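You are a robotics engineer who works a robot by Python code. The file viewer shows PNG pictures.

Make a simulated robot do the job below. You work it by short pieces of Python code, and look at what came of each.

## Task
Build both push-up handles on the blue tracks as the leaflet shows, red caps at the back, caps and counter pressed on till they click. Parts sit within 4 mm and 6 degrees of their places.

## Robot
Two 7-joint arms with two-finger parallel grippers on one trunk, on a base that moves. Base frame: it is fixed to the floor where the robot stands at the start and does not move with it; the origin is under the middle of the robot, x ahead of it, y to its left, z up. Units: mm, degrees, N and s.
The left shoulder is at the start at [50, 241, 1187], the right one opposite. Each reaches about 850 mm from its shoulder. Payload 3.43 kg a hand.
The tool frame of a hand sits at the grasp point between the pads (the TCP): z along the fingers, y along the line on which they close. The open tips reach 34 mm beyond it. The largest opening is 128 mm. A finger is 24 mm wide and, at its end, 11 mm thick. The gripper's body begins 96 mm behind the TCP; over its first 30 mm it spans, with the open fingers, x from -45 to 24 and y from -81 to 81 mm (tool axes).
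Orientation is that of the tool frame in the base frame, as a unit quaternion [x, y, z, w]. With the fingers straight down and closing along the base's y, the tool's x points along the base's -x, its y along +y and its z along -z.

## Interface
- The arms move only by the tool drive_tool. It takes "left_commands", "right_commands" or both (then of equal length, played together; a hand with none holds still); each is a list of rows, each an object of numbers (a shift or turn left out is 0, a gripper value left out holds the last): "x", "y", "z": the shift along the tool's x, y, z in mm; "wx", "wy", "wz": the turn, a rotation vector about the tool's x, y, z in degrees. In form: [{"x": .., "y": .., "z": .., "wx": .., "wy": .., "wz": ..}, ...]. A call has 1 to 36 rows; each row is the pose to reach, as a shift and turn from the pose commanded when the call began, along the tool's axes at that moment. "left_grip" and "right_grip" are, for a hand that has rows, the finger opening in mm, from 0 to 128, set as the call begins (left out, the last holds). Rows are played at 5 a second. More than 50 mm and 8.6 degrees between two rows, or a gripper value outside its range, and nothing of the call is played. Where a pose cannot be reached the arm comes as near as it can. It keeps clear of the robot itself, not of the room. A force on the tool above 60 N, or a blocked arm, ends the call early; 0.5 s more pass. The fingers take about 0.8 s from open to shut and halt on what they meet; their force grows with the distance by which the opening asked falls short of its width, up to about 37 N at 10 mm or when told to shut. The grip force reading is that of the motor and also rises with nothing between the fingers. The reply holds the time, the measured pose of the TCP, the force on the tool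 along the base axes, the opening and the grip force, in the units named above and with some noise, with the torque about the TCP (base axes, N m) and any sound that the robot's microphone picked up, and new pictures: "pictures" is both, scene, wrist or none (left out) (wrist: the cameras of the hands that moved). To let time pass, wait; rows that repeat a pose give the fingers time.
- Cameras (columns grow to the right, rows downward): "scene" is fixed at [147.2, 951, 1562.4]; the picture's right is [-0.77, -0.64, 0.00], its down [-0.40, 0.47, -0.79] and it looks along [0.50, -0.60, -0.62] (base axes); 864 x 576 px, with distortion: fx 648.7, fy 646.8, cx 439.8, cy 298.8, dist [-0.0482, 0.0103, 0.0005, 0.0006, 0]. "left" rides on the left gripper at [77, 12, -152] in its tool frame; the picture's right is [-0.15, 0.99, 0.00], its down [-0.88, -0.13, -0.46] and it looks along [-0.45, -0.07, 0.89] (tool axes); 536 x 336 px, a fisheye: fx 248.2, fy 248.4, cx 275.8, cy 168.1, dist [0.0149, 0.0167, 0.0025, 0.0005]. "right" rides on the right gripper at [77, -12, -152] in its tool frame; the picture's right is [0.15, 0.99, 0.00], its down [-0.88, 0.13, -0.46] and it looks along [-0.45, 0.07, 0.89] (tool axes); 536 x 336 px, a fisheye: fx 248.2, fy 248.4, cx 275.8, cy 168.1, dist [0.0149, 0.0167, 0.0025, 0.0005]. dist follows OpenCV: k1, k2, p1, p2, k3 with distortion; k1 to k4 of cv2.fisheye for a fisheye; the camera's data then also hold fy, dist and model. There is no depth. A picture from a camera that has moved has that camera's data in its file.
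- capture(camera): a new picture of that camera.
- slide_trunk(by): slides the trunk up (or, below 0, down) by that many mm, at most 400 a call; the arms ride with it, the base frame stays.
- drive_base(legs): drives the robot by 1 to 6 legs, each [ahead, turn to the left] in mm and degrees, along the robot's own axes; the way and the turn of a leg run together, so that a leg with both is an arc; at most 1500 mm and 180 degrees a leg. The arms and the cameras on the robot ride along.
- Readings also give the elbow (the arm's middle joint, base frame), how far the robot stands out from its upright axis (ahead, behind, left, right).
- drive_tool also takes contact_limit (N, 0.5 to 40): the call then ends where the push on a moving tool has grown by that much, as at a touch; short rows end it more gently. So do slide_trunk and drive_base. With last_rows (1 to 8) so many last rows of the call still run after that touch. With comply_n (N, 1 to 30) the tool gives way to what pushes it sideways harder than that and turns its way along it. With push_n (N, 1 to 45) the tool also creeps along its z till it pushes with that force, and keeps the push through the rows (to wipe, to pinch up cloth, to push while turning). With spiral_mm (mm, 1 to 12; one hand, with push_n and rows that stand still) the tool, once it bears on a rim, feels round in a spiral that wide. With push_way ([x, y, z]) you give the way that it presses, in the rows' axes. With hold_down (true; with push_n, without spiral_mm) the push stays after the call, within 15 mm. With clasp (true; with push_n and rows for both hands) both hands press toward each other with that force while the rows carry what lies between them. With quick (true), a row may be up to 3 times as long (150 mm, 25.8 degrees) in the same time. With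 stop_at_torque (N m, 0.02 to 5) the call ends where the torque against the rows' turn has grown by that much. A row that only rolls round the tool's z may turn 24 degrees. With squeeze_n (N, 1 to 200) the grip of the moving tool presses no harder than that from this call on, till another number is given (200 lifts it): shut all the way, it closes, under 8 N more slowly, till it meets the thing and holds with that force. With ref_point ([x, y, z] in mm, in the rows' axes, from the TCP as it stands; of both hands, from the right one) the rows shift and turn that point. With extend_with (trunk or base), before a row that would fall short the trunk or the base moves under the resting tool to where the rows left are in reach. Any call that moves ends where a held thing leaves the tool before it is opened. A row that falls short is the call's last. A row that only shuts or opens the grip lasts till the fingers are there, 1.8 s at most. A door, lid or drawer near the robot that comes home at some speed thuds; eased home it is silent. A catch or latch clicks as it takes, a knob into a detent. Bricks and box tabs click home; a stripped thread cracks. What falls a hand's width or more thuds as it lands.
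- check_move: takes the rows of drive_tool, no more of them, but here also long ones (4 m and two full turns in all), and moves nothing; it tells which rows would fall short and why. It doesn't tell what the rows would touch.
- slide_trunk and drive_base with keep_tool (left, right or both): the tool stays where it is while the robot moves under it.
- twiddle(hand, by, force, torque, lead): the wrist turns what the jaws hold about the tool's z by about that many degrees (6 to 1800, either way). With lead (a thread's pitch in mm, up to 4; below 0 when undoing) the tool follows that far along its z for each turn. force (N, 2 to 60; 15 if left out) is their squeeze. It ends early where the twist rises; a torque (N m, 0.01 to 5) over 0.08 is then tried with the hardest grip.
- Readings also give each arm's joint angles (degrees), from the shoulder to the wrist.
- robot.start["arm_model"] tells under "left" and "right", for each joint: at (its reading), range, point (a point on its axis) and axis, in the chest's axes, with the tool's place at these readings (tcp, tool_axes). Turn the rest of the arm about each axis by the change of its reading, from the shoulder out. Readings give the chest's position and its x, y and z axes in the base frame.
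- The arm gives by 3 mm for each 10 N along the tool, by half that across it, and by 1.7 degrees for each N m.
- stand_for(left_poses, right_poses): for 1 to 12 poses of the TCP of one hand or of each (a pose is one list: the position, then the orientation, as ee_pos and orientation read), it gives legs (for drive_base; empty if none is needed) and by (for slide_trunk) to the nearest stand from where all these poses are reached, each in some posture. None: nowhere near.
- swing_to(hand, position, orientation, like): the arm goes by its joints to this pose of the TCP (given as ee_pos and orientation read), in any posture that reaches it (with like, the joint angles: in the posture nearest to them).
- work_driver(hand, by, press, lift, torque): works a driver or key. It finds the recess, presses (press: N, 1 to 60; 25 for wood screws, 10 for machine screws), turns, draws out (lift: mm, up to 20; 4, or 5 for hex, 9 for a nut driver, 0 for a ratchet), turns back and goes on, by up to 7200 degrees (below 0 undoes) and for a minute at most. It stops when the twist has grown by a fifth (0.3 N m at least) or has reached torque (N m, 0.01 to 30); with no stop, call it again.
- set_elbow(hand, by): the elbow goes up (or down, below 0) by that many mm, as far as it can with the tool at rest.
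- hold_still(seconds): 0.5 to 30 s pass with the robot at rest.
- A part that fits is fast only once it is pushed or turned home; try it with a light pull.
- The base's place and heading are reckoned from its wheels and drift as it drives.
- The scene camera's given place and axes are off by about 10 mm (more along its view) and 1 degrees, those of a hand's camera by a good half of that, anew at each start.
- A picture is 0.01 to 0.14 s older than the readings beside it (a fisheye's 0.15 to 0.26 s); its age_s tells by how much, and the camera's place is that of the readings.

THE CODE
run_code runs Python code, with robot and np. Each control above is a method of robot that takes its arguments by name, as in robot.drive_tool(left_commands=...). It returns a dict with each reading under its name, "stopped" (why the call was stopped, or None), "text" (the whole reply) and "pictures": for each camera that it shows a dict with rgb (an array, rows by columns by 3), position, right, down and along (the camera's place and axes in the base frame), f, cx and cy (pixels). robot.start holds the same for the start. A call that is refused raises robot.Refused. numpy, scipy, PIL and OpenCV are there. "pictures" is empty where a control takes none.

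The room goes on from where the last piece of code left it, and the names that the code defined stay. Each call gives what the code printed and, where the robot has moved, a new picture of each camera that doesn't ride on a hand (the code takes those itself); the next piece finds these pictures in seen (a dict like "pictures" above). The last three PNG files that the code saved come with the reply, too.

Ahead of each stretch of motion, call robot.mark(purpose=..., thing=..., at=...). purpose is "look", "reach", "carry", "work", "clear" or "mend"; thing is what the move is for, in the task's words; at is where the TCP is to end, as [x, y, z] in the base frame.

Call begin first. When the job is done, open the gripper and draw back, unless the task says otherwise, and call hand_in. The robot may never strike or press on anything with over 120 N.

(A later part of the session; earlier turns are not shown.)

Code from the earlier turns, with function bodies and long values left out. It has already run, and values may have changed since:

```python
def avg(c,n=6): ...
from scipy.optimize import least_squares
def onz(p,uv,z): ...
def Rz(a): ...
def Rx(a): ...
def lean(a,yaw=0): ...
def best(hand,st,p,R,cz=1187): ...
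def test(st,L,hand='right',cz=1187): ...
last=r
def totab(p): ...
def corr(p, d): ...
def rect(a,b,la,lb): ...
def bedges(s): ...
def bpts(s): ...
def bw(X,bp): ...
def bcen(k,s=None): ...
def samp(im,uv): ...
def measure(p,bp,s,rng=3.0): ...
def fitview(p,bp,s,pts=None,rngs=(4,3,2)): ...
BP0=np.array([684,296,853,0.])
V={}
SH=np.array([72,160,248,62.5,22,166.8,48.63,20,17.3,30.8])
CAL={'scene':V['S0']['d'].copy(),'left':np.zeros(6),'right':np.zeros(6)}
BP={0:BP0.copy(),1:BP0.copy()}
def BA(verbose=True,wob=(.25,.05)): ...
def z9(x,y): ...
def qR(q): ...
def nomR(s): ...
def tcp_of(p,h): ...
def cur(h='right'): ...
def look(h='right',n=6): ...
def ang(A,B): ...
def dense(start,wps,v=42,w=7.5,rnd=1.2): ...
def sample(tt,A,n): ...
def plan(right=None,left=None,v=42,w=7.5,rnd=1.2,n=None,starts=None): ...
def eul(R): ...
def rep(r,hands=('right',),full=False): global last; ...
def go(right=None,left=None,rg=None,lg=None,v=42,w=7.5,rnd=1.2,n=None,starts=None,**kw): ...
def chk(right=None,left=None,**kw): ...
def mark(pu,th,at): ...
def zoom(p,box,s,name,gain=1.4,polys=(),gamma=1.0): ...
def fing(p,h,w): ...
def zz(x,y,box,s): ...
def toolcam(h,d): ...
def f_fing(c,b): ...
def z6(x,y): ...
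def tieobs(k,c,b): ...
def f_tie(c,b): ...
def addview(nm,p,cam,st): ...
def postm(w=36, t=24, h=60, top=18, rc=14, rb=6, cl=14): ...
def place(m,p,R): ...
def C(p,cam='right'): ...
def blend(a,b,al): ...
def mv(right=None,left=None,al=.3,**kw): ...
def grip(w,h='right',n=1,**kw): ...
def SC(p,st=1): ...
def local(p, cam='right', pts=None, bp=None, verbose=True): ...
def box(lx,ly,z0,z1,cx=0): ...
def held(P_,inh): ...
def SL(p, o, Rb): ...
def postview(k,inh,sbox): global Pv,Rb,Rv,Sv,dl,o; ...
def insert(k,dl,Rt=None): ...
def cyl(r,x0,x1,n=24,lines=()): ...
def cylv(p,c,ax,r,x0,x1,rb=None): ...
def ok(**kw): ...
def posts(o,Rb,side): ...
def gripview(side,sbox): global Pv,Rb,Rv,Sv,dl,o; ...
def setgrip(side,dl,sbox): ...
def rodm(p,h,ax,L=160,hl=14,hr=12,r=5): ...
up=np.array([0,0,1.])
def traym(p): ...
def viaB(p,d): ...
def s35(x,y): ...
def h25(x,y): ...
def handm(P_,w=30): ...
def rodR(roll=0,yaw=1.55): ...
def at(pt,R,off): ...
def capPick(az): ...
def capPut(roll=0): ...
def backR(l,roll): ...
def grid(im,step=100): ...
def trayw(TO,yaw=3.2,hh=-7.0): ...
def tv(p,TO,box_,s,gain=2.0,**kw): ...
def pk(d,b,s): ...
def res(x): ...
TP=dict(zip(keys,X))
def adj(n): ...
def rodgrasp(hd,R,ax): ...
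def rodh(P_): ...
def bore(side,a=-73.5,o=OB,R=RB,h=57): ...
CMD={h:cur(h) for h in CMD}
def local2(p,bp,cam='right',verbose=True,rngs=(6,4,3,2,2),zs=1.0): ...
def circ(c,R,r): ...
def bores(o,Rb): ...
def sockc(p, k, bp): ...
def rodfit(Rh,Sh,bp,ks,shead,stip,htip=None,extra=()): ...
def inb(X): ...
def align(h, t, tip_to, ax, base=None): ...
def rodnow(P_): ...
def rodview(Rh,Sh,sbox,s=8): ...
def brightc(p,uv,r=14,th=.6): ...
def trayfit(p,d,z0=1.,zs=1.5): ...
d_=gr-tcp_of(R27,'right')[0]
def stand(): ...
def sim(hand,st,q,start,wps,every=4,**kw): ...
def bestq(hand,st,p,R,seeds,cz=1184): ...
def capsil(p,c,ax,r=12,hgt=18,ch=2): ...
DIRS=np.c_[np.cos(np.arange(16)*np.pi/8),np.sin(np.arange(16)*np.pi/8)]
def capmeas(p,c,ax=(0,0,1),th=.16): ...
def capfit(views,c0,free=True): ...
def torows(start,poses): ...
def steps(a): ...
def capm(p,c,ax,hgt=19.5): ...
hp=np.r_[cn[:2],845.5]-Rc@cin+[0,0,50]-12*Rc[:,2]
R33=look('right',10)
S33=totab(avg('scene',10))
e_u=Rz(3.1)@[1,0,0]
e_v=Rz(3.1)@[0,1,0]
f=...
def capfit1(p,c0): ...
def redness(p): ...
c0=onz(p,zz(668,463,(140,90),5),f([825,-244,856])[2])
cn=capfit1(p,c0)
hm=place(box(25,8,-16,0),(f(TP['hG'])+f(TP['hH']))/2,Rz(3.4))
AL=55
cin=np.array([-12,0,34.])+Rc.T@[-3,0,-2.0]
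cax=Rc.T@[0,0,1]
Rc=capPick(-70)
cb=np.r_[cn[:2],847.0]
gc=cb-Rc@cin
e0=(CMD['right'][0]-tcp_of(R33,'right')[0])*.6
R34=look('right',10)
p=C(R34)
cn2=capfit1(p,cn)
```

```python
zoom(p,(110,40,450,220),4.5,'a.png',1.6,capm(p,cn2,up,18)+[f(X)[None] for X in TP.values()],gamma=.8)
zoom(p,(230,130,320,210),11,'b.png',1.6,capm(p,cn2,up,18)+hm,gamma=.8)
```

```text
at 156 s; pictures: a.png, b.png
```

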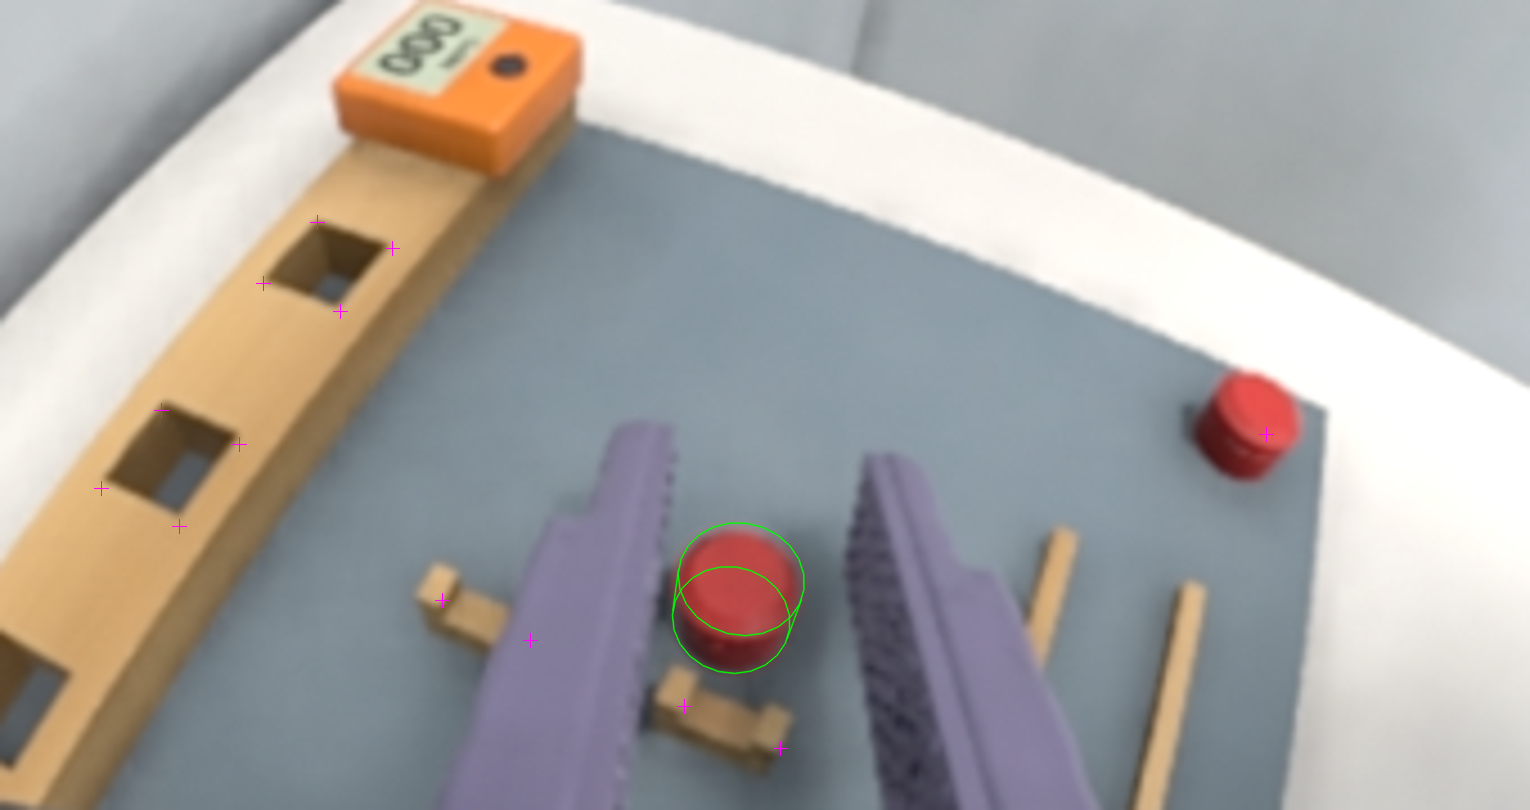

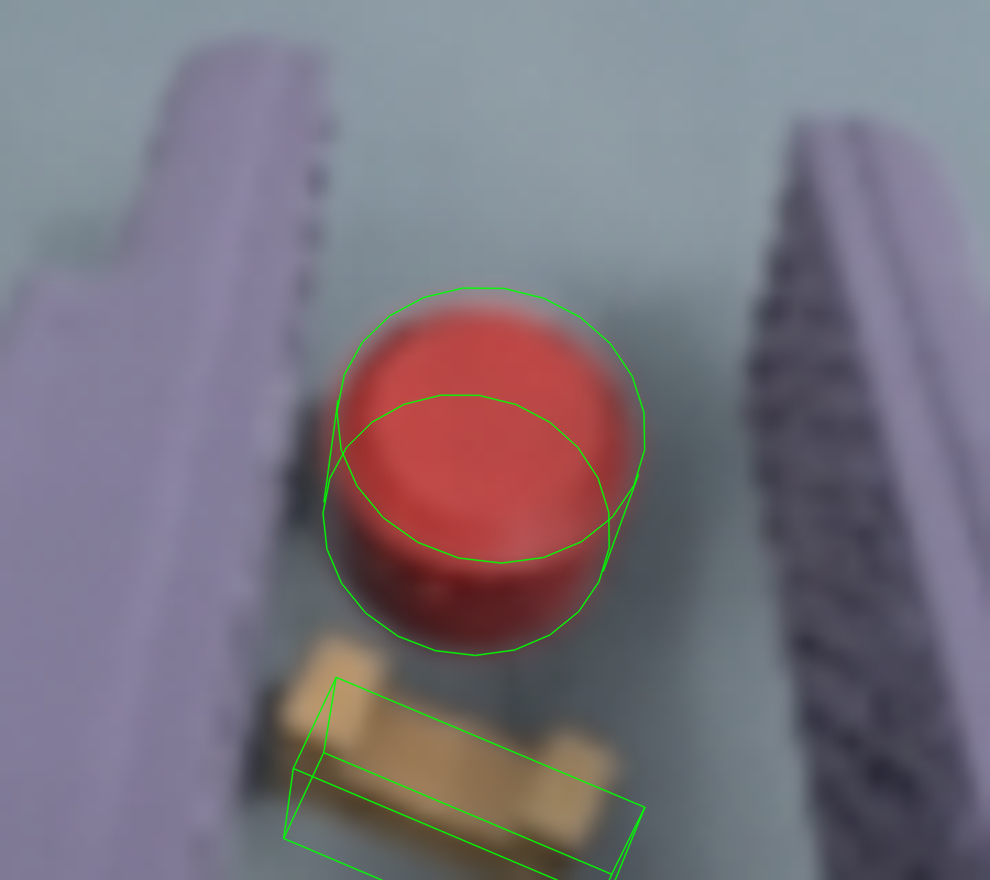

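```python
f=trayfit(p,pk(dict(hD=(438,583),hH=(677,688),hG=(772,723),s2FL=(176,514),s2BL=(103,477),s2BR=(164,402),s2FR=(241,435),s3FL=(336,307),s3BL=(264,278),s3BR=(319,219),s3FR=(391,245),c2=(1249,426)),(110,40),4.5),z0=0,zs=2.5)
zc=f([834,-244,847.1])[2]; cn2=capfit1(p,np.r_[cn2[:2],zc]); print(cn2,'holder',f(TP['hG'])-cn2,f(TP['hH'])-cn2)
gc2=cn2-[0,0,.5]-Rc@cin; d_=gc2-tcp_of(R34,'right')[0]; print(d_)
assert np.linalg.norm(d_[:2])<5 and abs(d_[2]+22)<4
r=mv(right=[(CMD['right'][0]+d_*[1,1,.15],Rc),(CMD['right'][0]+d_,Rc)],v=4,rnd=.5,contact_limit=3,al=0)
R35=look('right',10); p=C(R35); P35=tcp_of(R35,'right')
zoom(p,(220,110,340,210),9,'a.png',1.6,capm(p,P35[0]+P35[1]@cin,P35[1]@cax,18),gamma=.8)
```

```text
tray [ 3.59  1.92 -1.31  0.51  0.13  0.38] +- [0.67 0.65 0.63 0.19 0.16 0.1 ] 1.10
[ 837.25 -241.78   -0.33] [-0.  -0.2 -0.2 -0.1 -0.1  0.2  0.9  1.6 -0.5 -0.7 -0.1 -0.   0.1  0.2  0.1  0.1]
[ 837.25 -241.78  844.86] holder [-17.65  23.67  14.43] [ 1.3  24.47 14.09]
[  2.45  -2.4  -25.14]
  > right joints allow a turn about the tool's z of: [40.0, -300.0]
  > stopped in row 9 (right hand): the force on the tool changed by as much as was asked; the commanded pose now lies on the row's line, as far along as the tool got
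right t 158.3 p [ 831.56 -223.62  877.73] ypr [109.81 -55.04   0.08] F [-0.73 -0.27  0.3 ] M [0.01 0.02 0.01] w 32.8 0.1 q [  83.   90. -117.   75. -126.   91.  132.] cz 1182.7
   off [0.97 0.18 2.53] 0.27 stopped in row 9 (right hand): the force on the tool changed by as much as was asked; the commanded pose now lies on the row's line, as far along as the tool got
at 158 s; pictures: scene, a.png
```

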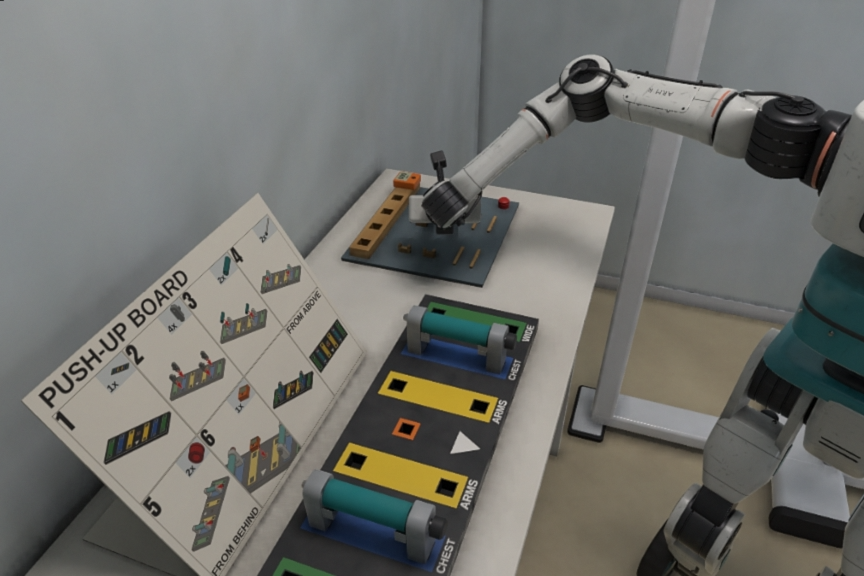

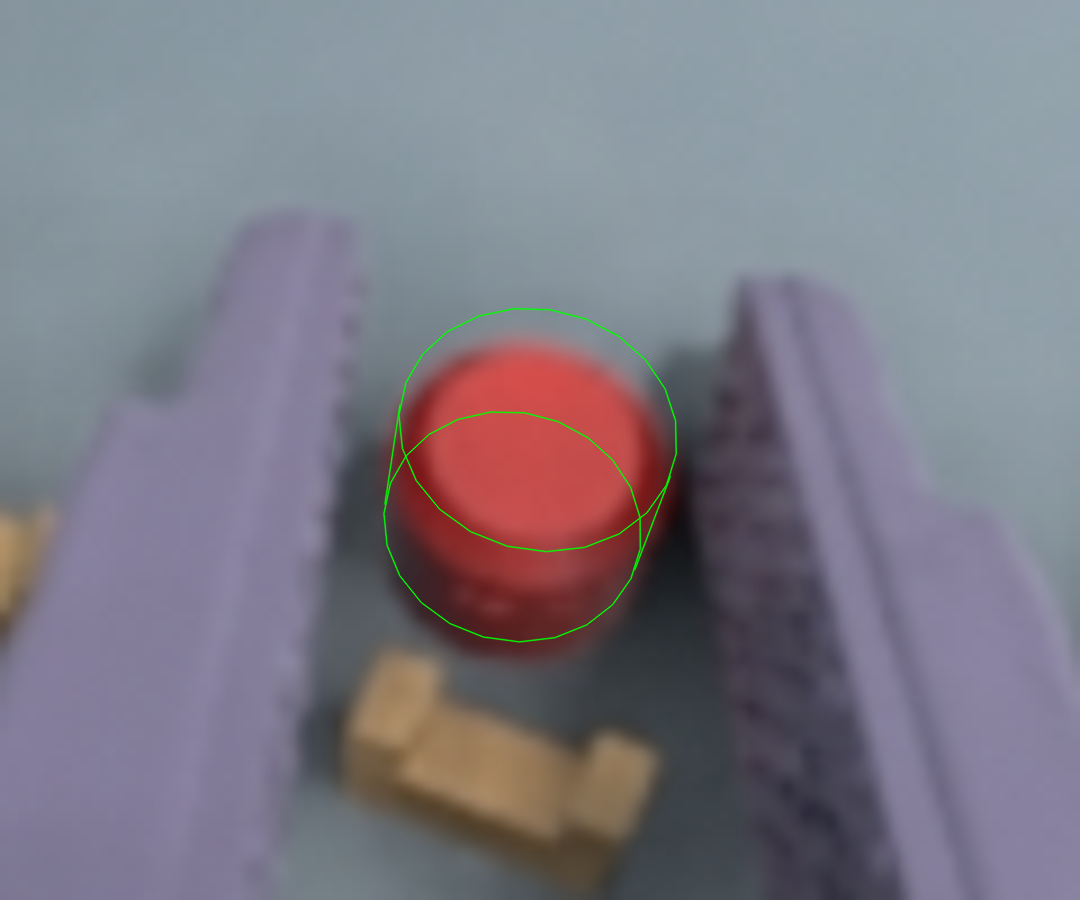

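```python
r=mv(right=[(CMD['right'][0]+[0,0,1.2],CMD['right'][1])],n=1,rg=0,al=0)
if r['right_gripper_force']<30: r=grip(0)
R36=look('right',10); p=C(R36); P36=tcp_of(R36,'right')
cb=capfit1(p,np.r_[cn2[:2],P36[0][2]-29.3-1.8]); cin=P36[1].T@(cb-P36[0]); cax=P36[1].T@up; print(cin,cax)
zoom(p,(220,110,340,210),9,'a.png',1.6,capm(p,cb,up,18),gamma=.8)
```

```text
> right joints allow a turn about the tool's z of: [40.0, -300.0]
right t 159.2 p [ 830.07 -223.53  878.75] ypr [109.77 -54.99   0.08] F [-0.58 -0.43 -0.4 ] M [-0.02 -0.   -0.01] w 23.0 37.0 q [  83.   90. -117.   75. -126.   91.  132.] cz 1182.7
   off [-1.49  0.09 -0.18] 0.07 None
[ 835.37 -239.03   -0.46] [-0.2 -0.8 -0.1 -0.2  0.2  0.1  0.5  1.6 -0.2 -0.8 -0.4 -0.1  0.1  0.3  0.4  0.2]
[-16.07   0.21  31.26] [ 0.82  0.   -0.57]
at 159 s; pictures: scene, a.png
```

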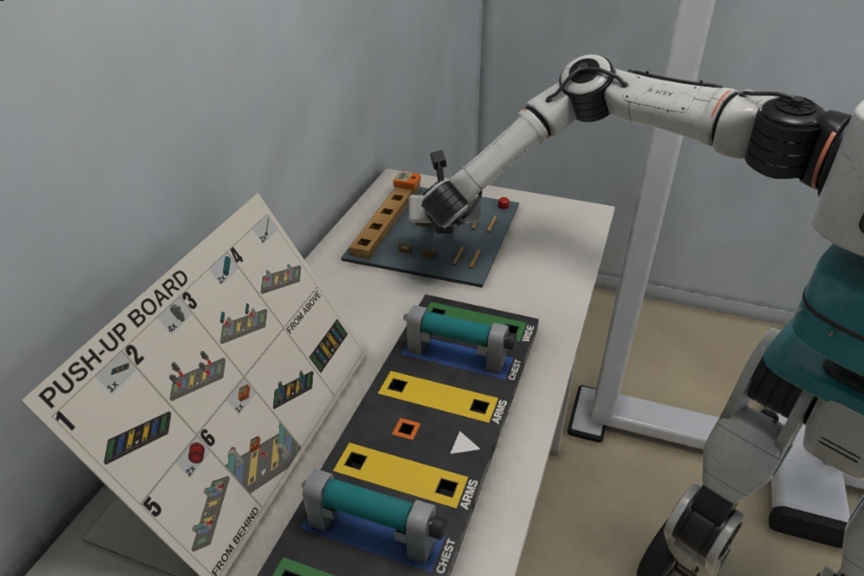

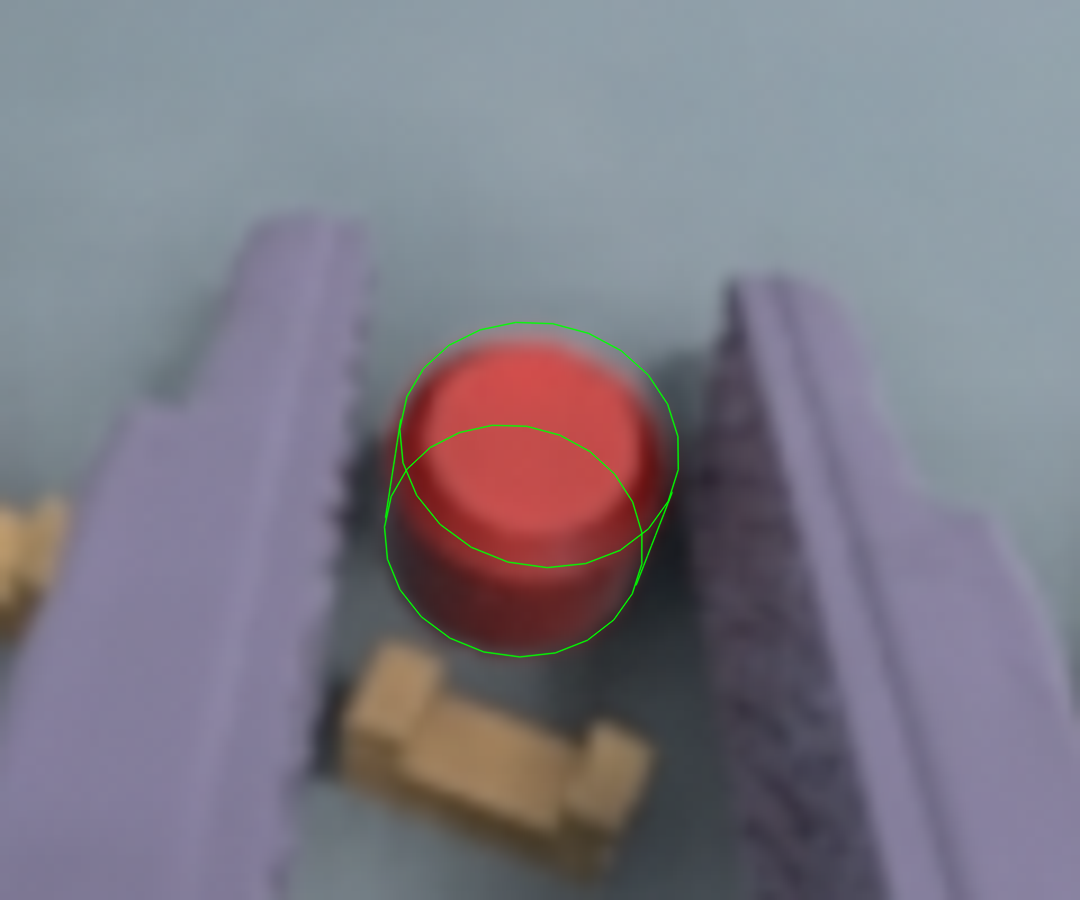

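```python
mark('carry','first red cap to the back of the right handle',[785,130,945])
r=mv(right=[(CMD['right'][0]+[0,0,70],CMD['right'][1])],v=16)
assert 21<r['right_width']<25
R37=look('right',8); p=C(R37); P37=tcp_of(R37,'right')
zoom(p,(220,110,340,210),9,'a.png',1.6,capm(p,P37[0]+P37[1]@cin,P37[1]@cax,18),gamma=.8)
r=rep(robot.drive_base(legs=[[328,-25.4]]),['right','left']); print(stand())
CMD={h:cur(h) for h in CMD}
L3=look('left',8); R38=look('right',8)
zoom(L3,(0,0,536,336),2.8,'b.png',1.4,fing(L3,'left',128))
zoom(C(R38),(0,0,536,336),2.8,'c.png',1.4,[X[None] for X in TP.values()])
```

```text
> right joints allow a turn about the tool's z of: [50.0, -290.0]
right t 160.8 p [ 829.84 -222.25  947.48] ypr [109.62 -55.02  -0.05] F [0.01 0.32 0.1 ] M [-0.03 -0.01 -0.03] w 23.0 37.2 q [  88.   97. -107.   82. -133.  102.  123.] cz 1182.7
   off [-1.72  1.37 -1.45] 0.11 None
right t 163.2 p [ 868.69 -291.96  949.07] ypr [ 83.58 -55.15   0.08] F [0.68 0.71 0.3 ] M [0.   0.04 0.  ] w 23.0 37.2 q [  88.   97. -107.   82. -133.  102.  123.] cz 1183.9
left t 163.2 p [ 234.93  818.21 1000.45] ypr [39.02 29.91  0.33] F [ 0.73 -0.05  0.2 ] M [0.02 0.02 0.02] w 127.9 0.0 q [106. 109. -98. 125.  81. -70.  17.] cz 1183.9
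(np.float64(244.75022846500536), np.float64(206.44189416474478), np.float64(39.64924499600556))
at 163 s; pictures: scene, a.png, b.png, c.png
```

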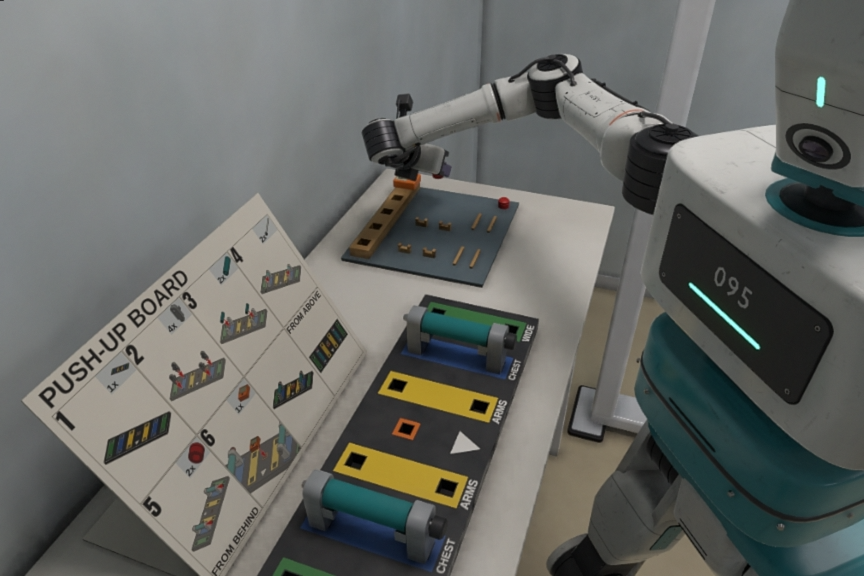

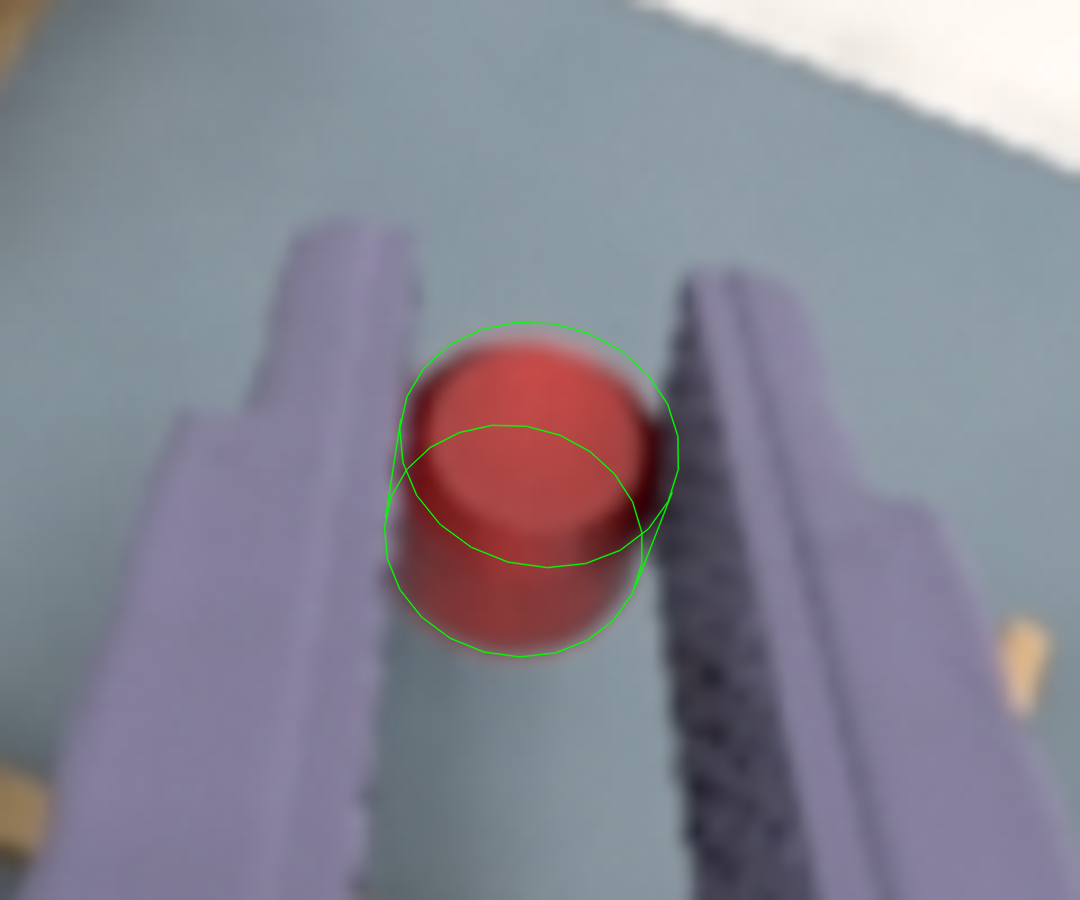

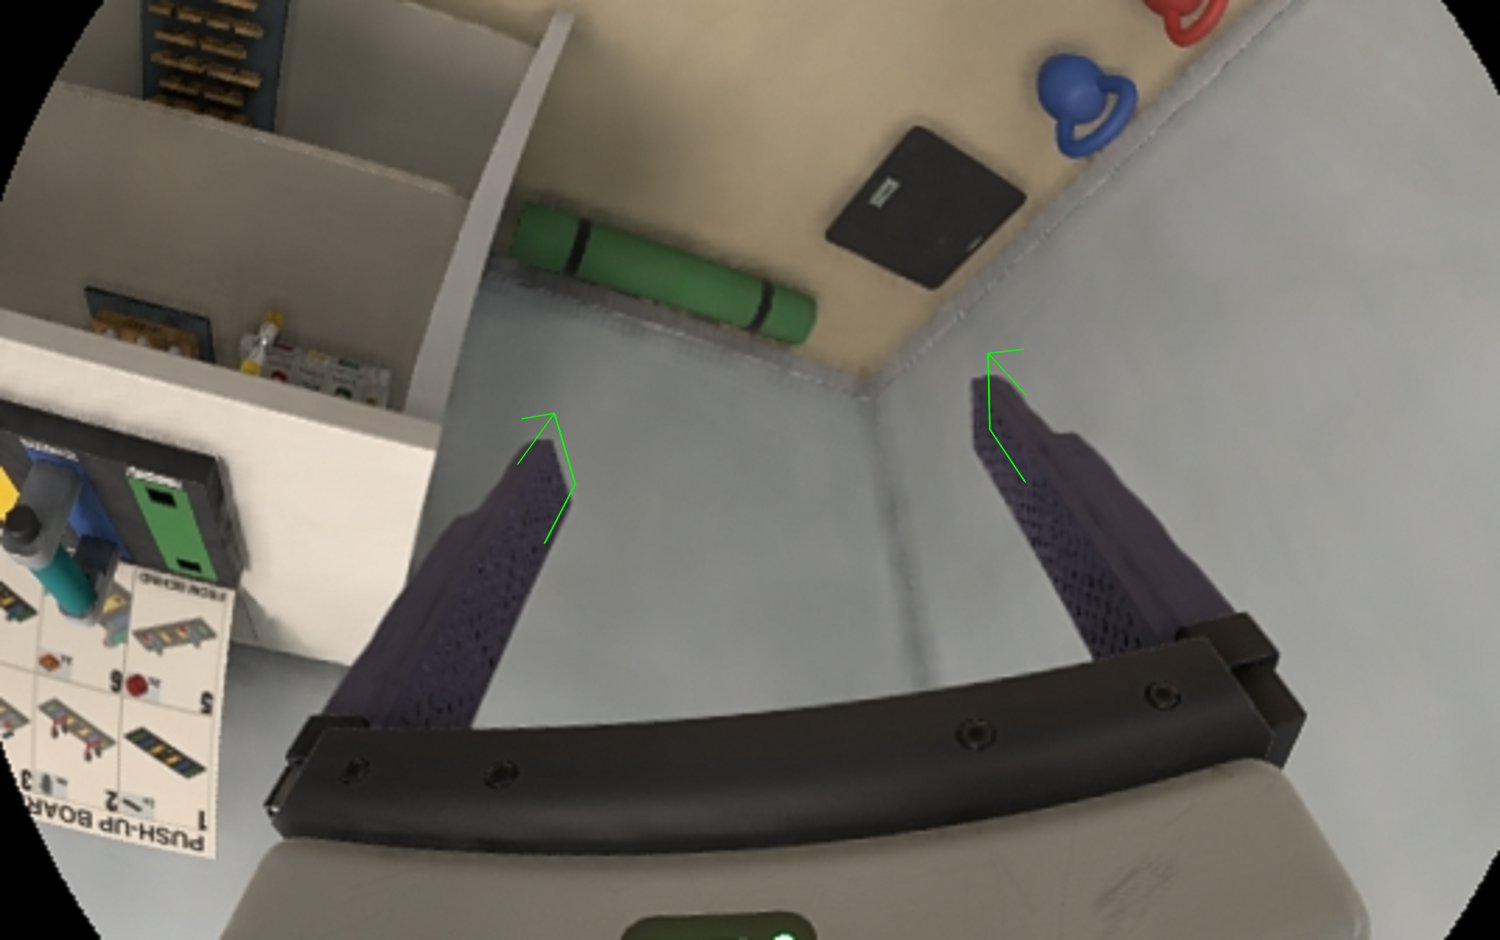

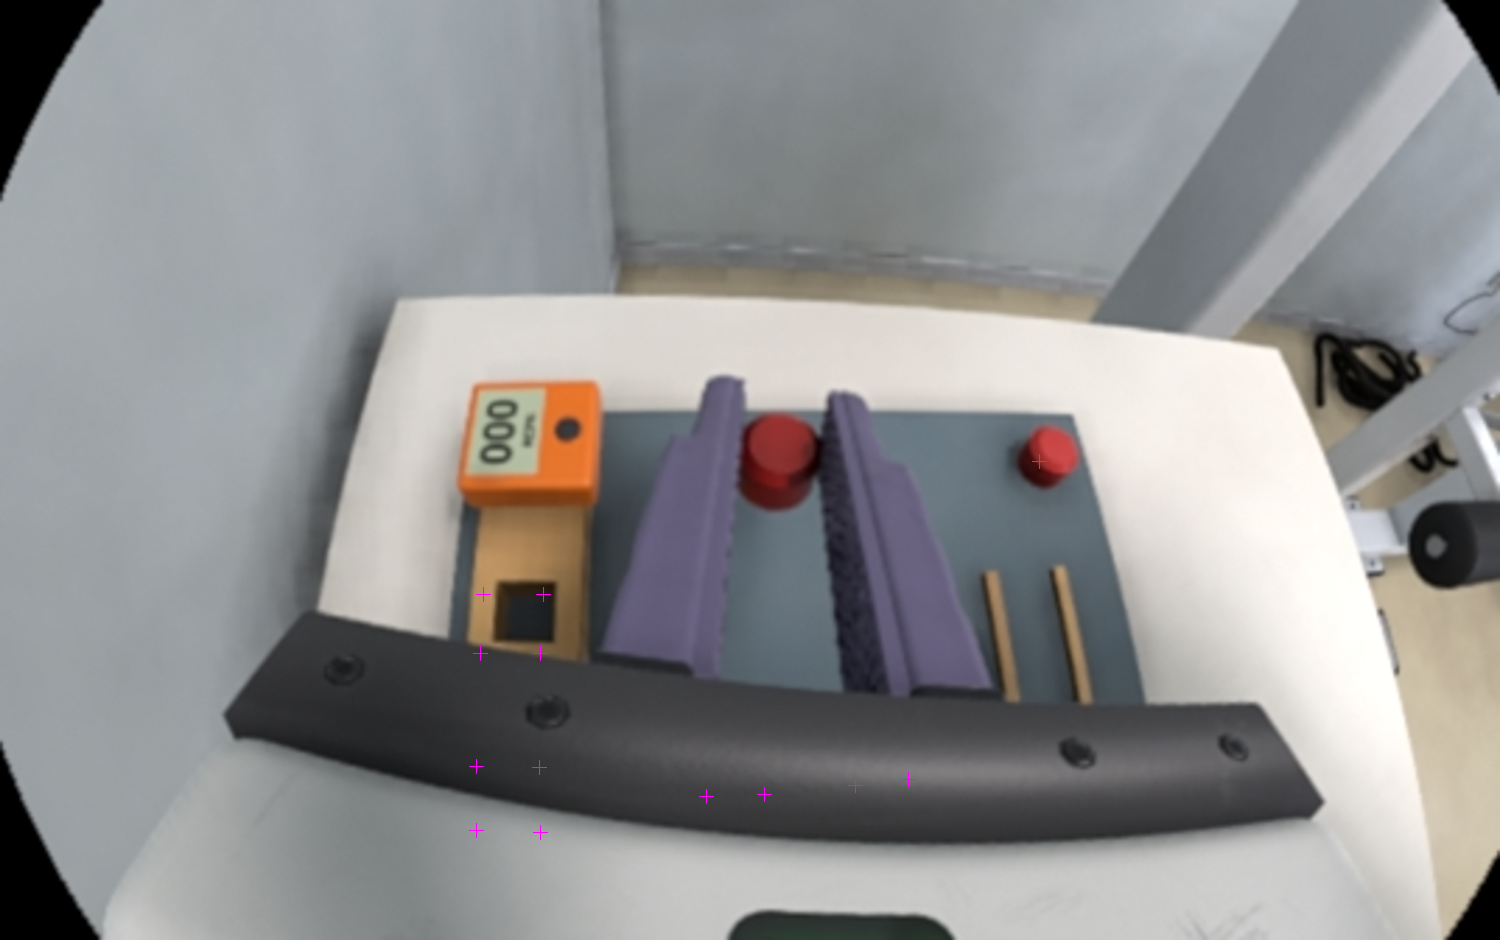

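```python
S=totab(avg('scene',6)); Rr=look('right'); Ll=look('left')
zoom(S,(0,0,864,576),1.5,'s.png'); zoom(Rr,(0,0,536,336),2.4,'r.png'); zoom(Ll,(0,0,536,336),2.4,'l.png')
print(stand(), CMD, BP, BP0, AL, cin, cax, CAL)
print(S['position'],S['along'])
```

```text
(np.float64(244.75022846500536), np.float64(206.44189416474478), np.float64(39.64924499600556)) {'right': (array([ 868.69, -291.96,  949.07]), array([[-0.06, -0.99, -0.09],
       [-0.57,  0.11, -0.82],
       [ 0.82,  0.  , -0.57]])), 'left': (array([ 234.93,  818.21, 1000.45]), array([[-0.67, -0.63,  0.38],
       [-0.55,  0.78,  0.32],
       [-0.5 ,  0.01, -0.87]]))} {0: array([669.73, 296.37, 863.02,   1.1 ]), 1: array([674.5, 299.5, 863.2,   1.5])} [684. 296. 853.   0.] 55 [-16.07   0.21  31.26] [ 0.82  0.   -0.57] {'scene': array([17.88, -1.45, 19.53, -0.34, -0.05, -0.09]), 'left': array([-1.47, -9.21, -8.87,  0.2 ,  0.58, -0.24]), 'right': array([-2.04, -0.61,  0.2 ,  0.05, -0.13, -0.26])}
[ 456.21  847.32 1562.4 ] [ 0.27 -0.74 -0.62]
at 163 s; pictures: s.png, r.png, l.png
```

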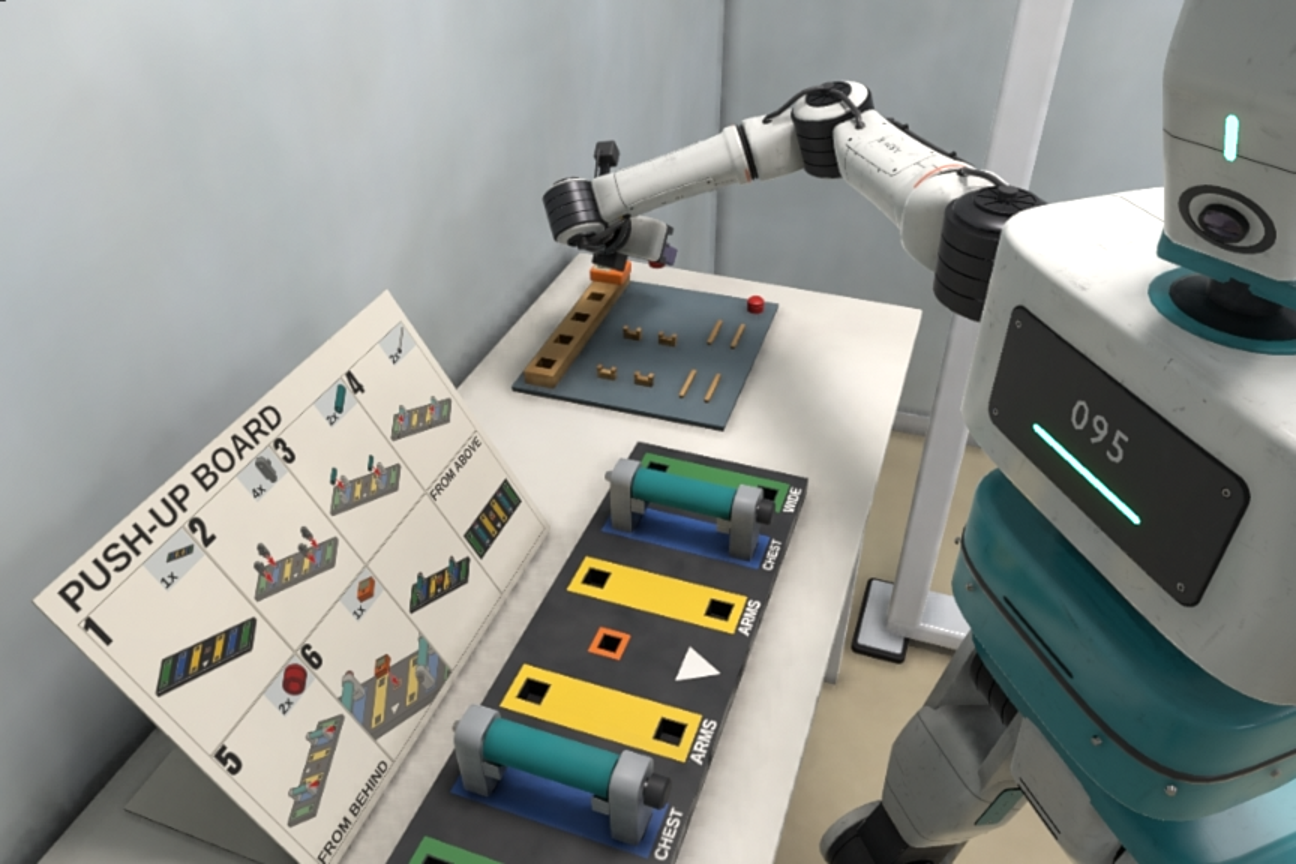

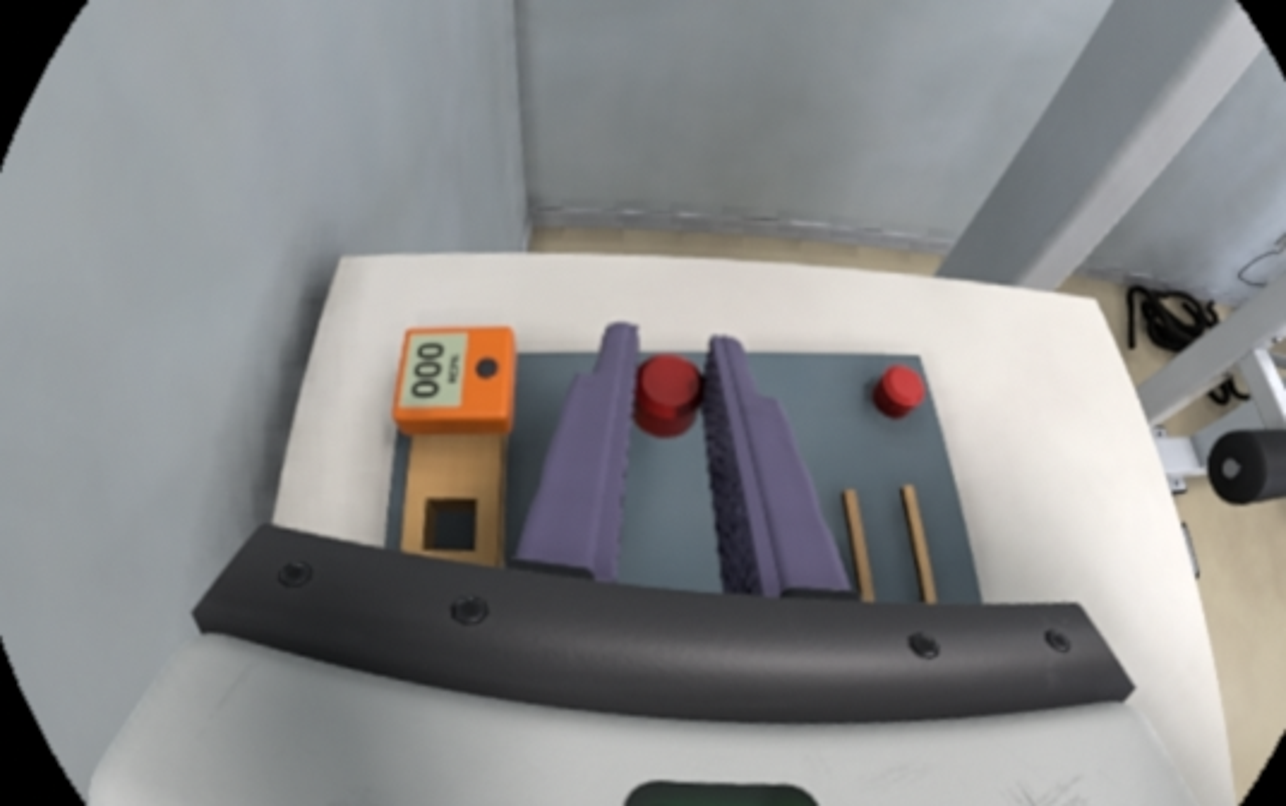

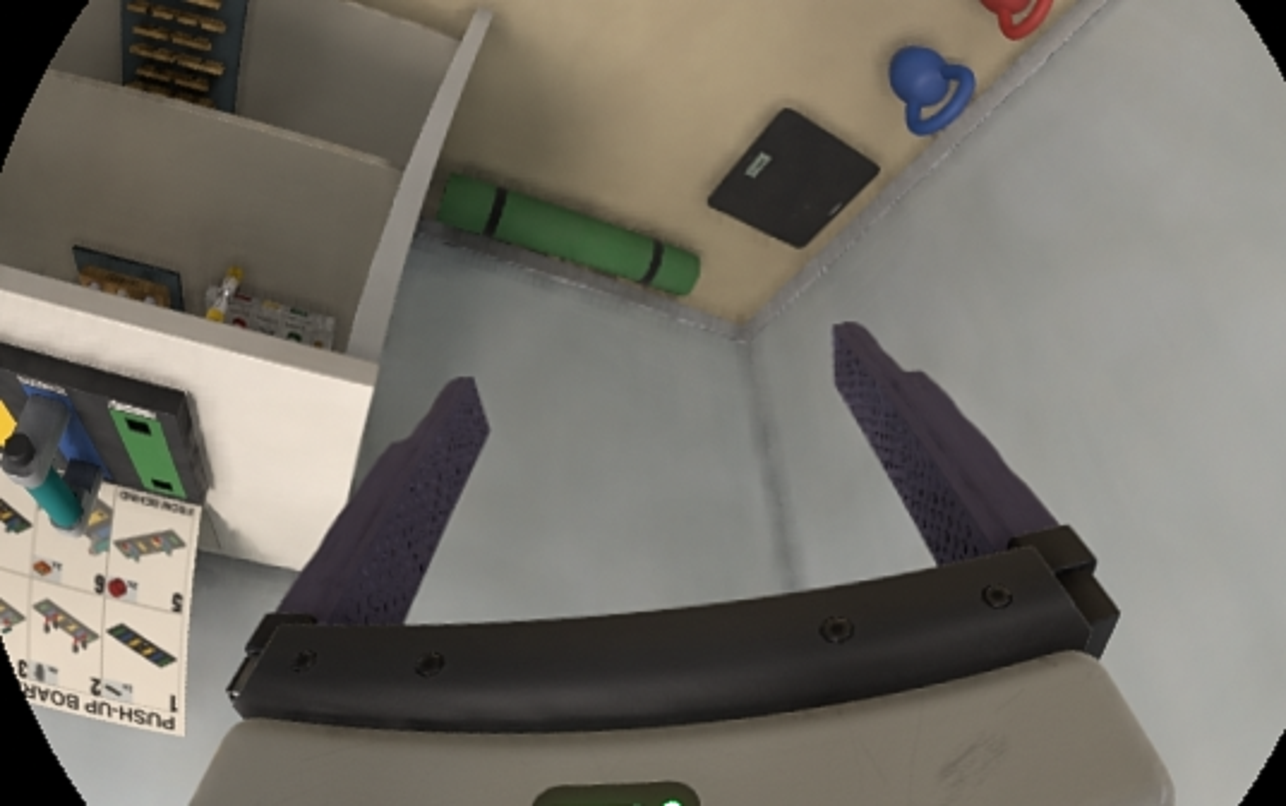

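```python
BP[2]=np.array([668,295,863,1.55]); o=BP[2][:3]; Rb=Rz(1.55)
def boxp(x0,x1,y0,y1,z0,z1,n=5):
    return np.array([[x,y,z] for x in np.linspace(x0,x1,n) for y in np.linspace(y0,y1,n) for z in np.linspace(z0,z1,n)])
def HM(h='right',w=24):
    s=-1 if h=='right' else 1
    return np.r_[boxp(-12,12,-w/2-11,w/2+11,-20,34),boxp(-14,14,-w/2-22,w/2+22,-96,-20),boxp(-24,24,-78,78,-130,-96),boxp(-45,0,-35,35,-150,-108),boxp(30,98,12*s-22,12*s+22,-185,-135),boxp(-42,42,-42,42,-290,-130)]
def leafd(X,o,Rb):
    B=(X-o)@Rb; n=np.array([1,0,-.569]); n/=np.linalg.norm(n); t=np.array([.569,0,1]); t/=np.linalg.norm(t)
    d=(B-[154.4,0,0])@n; s=(B-[154.4,0,0])@t; s1=242/t[2]
    ds=np.maximum(s-s1,0); db=np.maximum(np.maximum(-138-B[:,1],B[:,1]-285),0)
    return np.sqrt(d*d+ds*ds+db*db)
def clear(h,start,wps,o,Rb,wd=24,**kw):
    tt,A=dense(start,wps,**kw); n=int(np.ceil(tt[-1]+1.6)); M=HM(h,wd); out=[]
    for p_,R_ in sample(tt,A,n):
        X=M@R_.T+p_; B=(X-o)@Rb
        dh=min(np.linalg.norm(np.maximum(abs(B-[0,160*s,37])-[90,18,37],0),axis=1).min() for s in (1,-1))
        out.append((leafd(X,o,Rb).min(),dh,X[:,2].min(),X[:,0].max()))
    print('leaf,handle,zmin,umax\n',np.round(np.array(out)).T.astype(int))
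Rp=capPut(30); Rbk=backR(10,-45)
p1=at(bore(-1,104,o,Rb,57)+Rb@Rx(30)@[0,0,50],Rp,cin)
s0=CMD['right']
mid=blend(s0,(p1,Rp),.55); mid=(mid[0]+[0,0,45],mid[1])
WR=[mid,(p1,Rp)]
tipo=[-12,0,34]
pl=at(bore(-1,-88-25,o,Rb,57)+Rb@Rx(-45)@[0,0,50],Rbk,tipo)
l0=CMD['left']
WL=[(np.array([480,600,1050.]),blend(l0,(pl,Rbk),.45)[1]),(np.array([545,330,1045.]),blend(l0,(pl,Rbk),.85)[1]),(pl,Rbk)]
print(p1,pl)
qr=sim('right',stand(),last['right_joint angles'],s0,WR,every=2); clear('right',s0,WR,o,Rb)
ql=sim('left',stand(),last['left_joint angles'],l0,WL,every=2); clear('left',l0,WL,o,Rb)
chk(right=WR,left=WL)
```

```text
[808.27 105.71 977.6 ] [540.1  189.06 977.56]
0 [  87.   98. -105.   84. -132.  102.  122.] err 0 marg 13 [ 618. -200. 1183.]
2 [  88.  102.  -99.   92. -128.  103.  112.] err 0 marg 12 [ 600. -212. 1185.]
4 [  89.  104.  -93.   98. -121.  103.  102.] err 0 marg 12 [ 587. -219. 1187.]
6 [  90.  105.  -88.  101. -112.  104.   92.] err 0 marg 11 [ 583. -222. 1187.]
8 [  91.  105.  -84.  100. -102.  104.   82.] err 0 marg 11 [ 585. -220. 1188.]
10 [ 92. 103. -82.  98. -92. 105.  73.] err 0 marg 10 [ 594. -215. 1188.]
12 [ 92. 100. -82.  95. -82. 103.  64.] err 0 marg 12 [ 606. -208. 1189.]
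14 [ 90.  97. -84.  91. -72. 101.  54.] err 0 marg 14 [ 622. -197. 1189.]
16 [ 88.  92. -87.  85. -62. 100.  43.] err 0 marg 15 [ 644. -180. 1188.]
18 [ 85.  85. -89.  78. -53. 100.  31.] err 0 marg 15 [ 669. -154. 1184.]
20 [ 83.  80. -89.  74. -48. 101.  24.] err 0 marg 14 [ 686. -134. 1178.]
leaf,handle,zmin,umax
 [[ 196  189  187  191  200  212  221  211  201  191  180  170  160  146  129  113   97   83   70   62   59]
 [ 228  237  248  257  256  250  242  236  232  221  199  175  152  129  107   86   68   52   40   31   27]
 [ 921  923  927  931  935  940  945  951  957  964  971  972  969  963  958  953  949  944  940  937  936]
 [ 956  950  944  939  934  930  925  926  931  937  943  950  957  964  970  977  982  987  996 1006 1013]]
0 [106. 107. -98. 125.  82. -70.  19.] err 0 marg 19 [-115.  614. 1165.]
2 [106.  97. -96. 128.  87. -73.  27.] err 0 marg 16 [ -83.  651. 1180.]
4 [106.  85. -95. 128.  92. -74.  36.] err 0 marg 16 [ -30.  690. 1198.]
6 [105.  71. -93. 125.  98. -72.  43.] err 0 marg 19 [  37.  719. 1217.]
8 [104.  58. -91. 120. 103. -70.  47.] err 0 marg 24 [ 105.  731. 1229.]
10 [101.  49. -89. 121. 105. -66.  52.] err 0 marg 23 [ 154.  731. 1231.]
12 [ 99.  38. -88. 121. 106. -61.  58.] err 0 marg 23 [ 211.  721. 1227.]
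14 [ 96.  27. -87. 117. 105. -56.  61.] err 0 marg 27 [ 272.  699. 1216.]
16 [ 91.  16. -90. 116.  99. -49.  66.] err 0 marg 28 [ 320.  669. 1193.]
18 [ 86.   6. -94. 113.  92. -43.  70.] err 0 marg 29 [ 358.  633. 1165.]
19 [ 85.   4. -94. 112.  90. -42.  71.] err 0 marg 27 [ 366.  623. 1157.]
leaf,handle,zmin,umax
 [[ 566  539  507  475  445  416  389  364  346  338  332  323  315  307  299  291  285  278  273  270]
 [ 428  404  371  330  290  251  214  179  147  120  103   86   80   85  110  128  112   75   47   34]
 [ 967  971  977  982  987  993  998 1004 1008 1007 1006 1005 1004 1004 1002  992  975  957  943  936]
 [ 283  307  338  368  398  429  459  488  512  522  531  539  548  556  564  566  564  564  564  564]]
rows [21, 21] every row is in reach
at 163 s; pictures: scene
```

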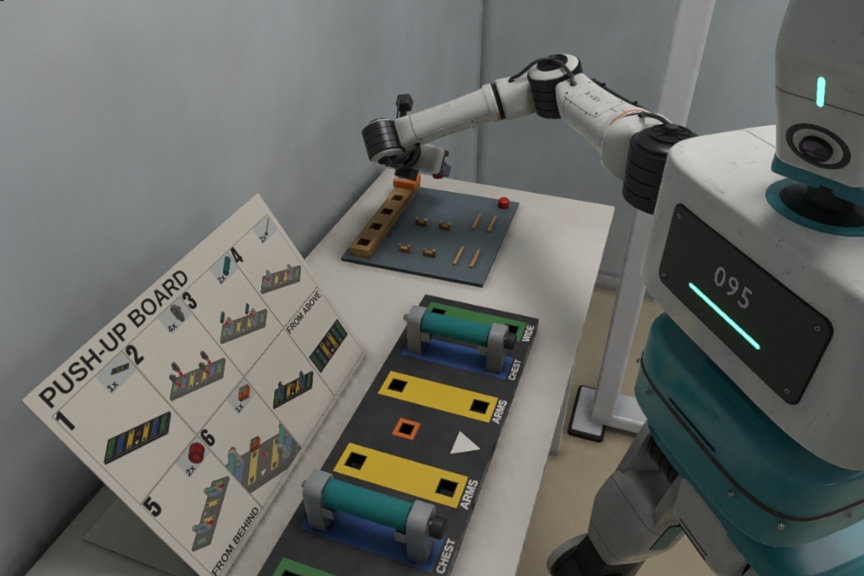

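```python
mark('carry','first red cap to the back of the right handle, left hand to back the rod head',at(bore(-1,90,o,Rb,57),Rp,cin))
r=mv(right=WR,left=WL,lg=0,n=24,al=0)
Rr=look('right'); Ll=look('left'); S=totab(avg('scene',6))
V['R40']=Rr; V['L40']=Ll; V['S40']=S
pc=C(Rr); P_,R_=tcp_of(Rr,'right')
zoom(pc,(0,0,536,336),2.6,'r.png',polys=posts(o,Rb,-1)+[bw(e,BP[2]) for e in bedges(SH)]+capm(pc,P_+R_@cin,R_@cax,18))
zoom(C(Ll,'left'),(0,0,536,336),2.6,'l.png',polys=posts(o,Rb,-1)+[bw(e,BP[2]) for e in bedges(SH)]+fing(Ll,'left',0))
```

```text
> left joints allow a turn about the tool's z of: [240.0, -150.0]
  > right joints allow a turn about the tool's z of: [150.0, -190.0]
right t 168.5 p [809.66 106.2  976.81] ypr [-159.47   29.83  -35.21] F [ 0.06 -0.13  0.  ] M [ 0.01 -0.03 -0.01] w 23.0 37.1 q [  92.   80. -101.   74.  -46.  100.   23.] cz 1186.6
left t 168.5 p [540.89 190.21 977.9 ] ypr [  8.76   7.26 -45.6 ] F [ 0.71 -0.68  0.2 ] M [ 0.01 -0.03  0.02] w 0.0 27.2 q [ 90.   4. -99. 112.  94. -36.  71.] cz 1186.6
   off [ 1.39  0.49 -0.79] 0.34 None
   off [0.8  1.15 0.34] 0.28 None
at 168 s; pictures: scene, r.png, l.png
```

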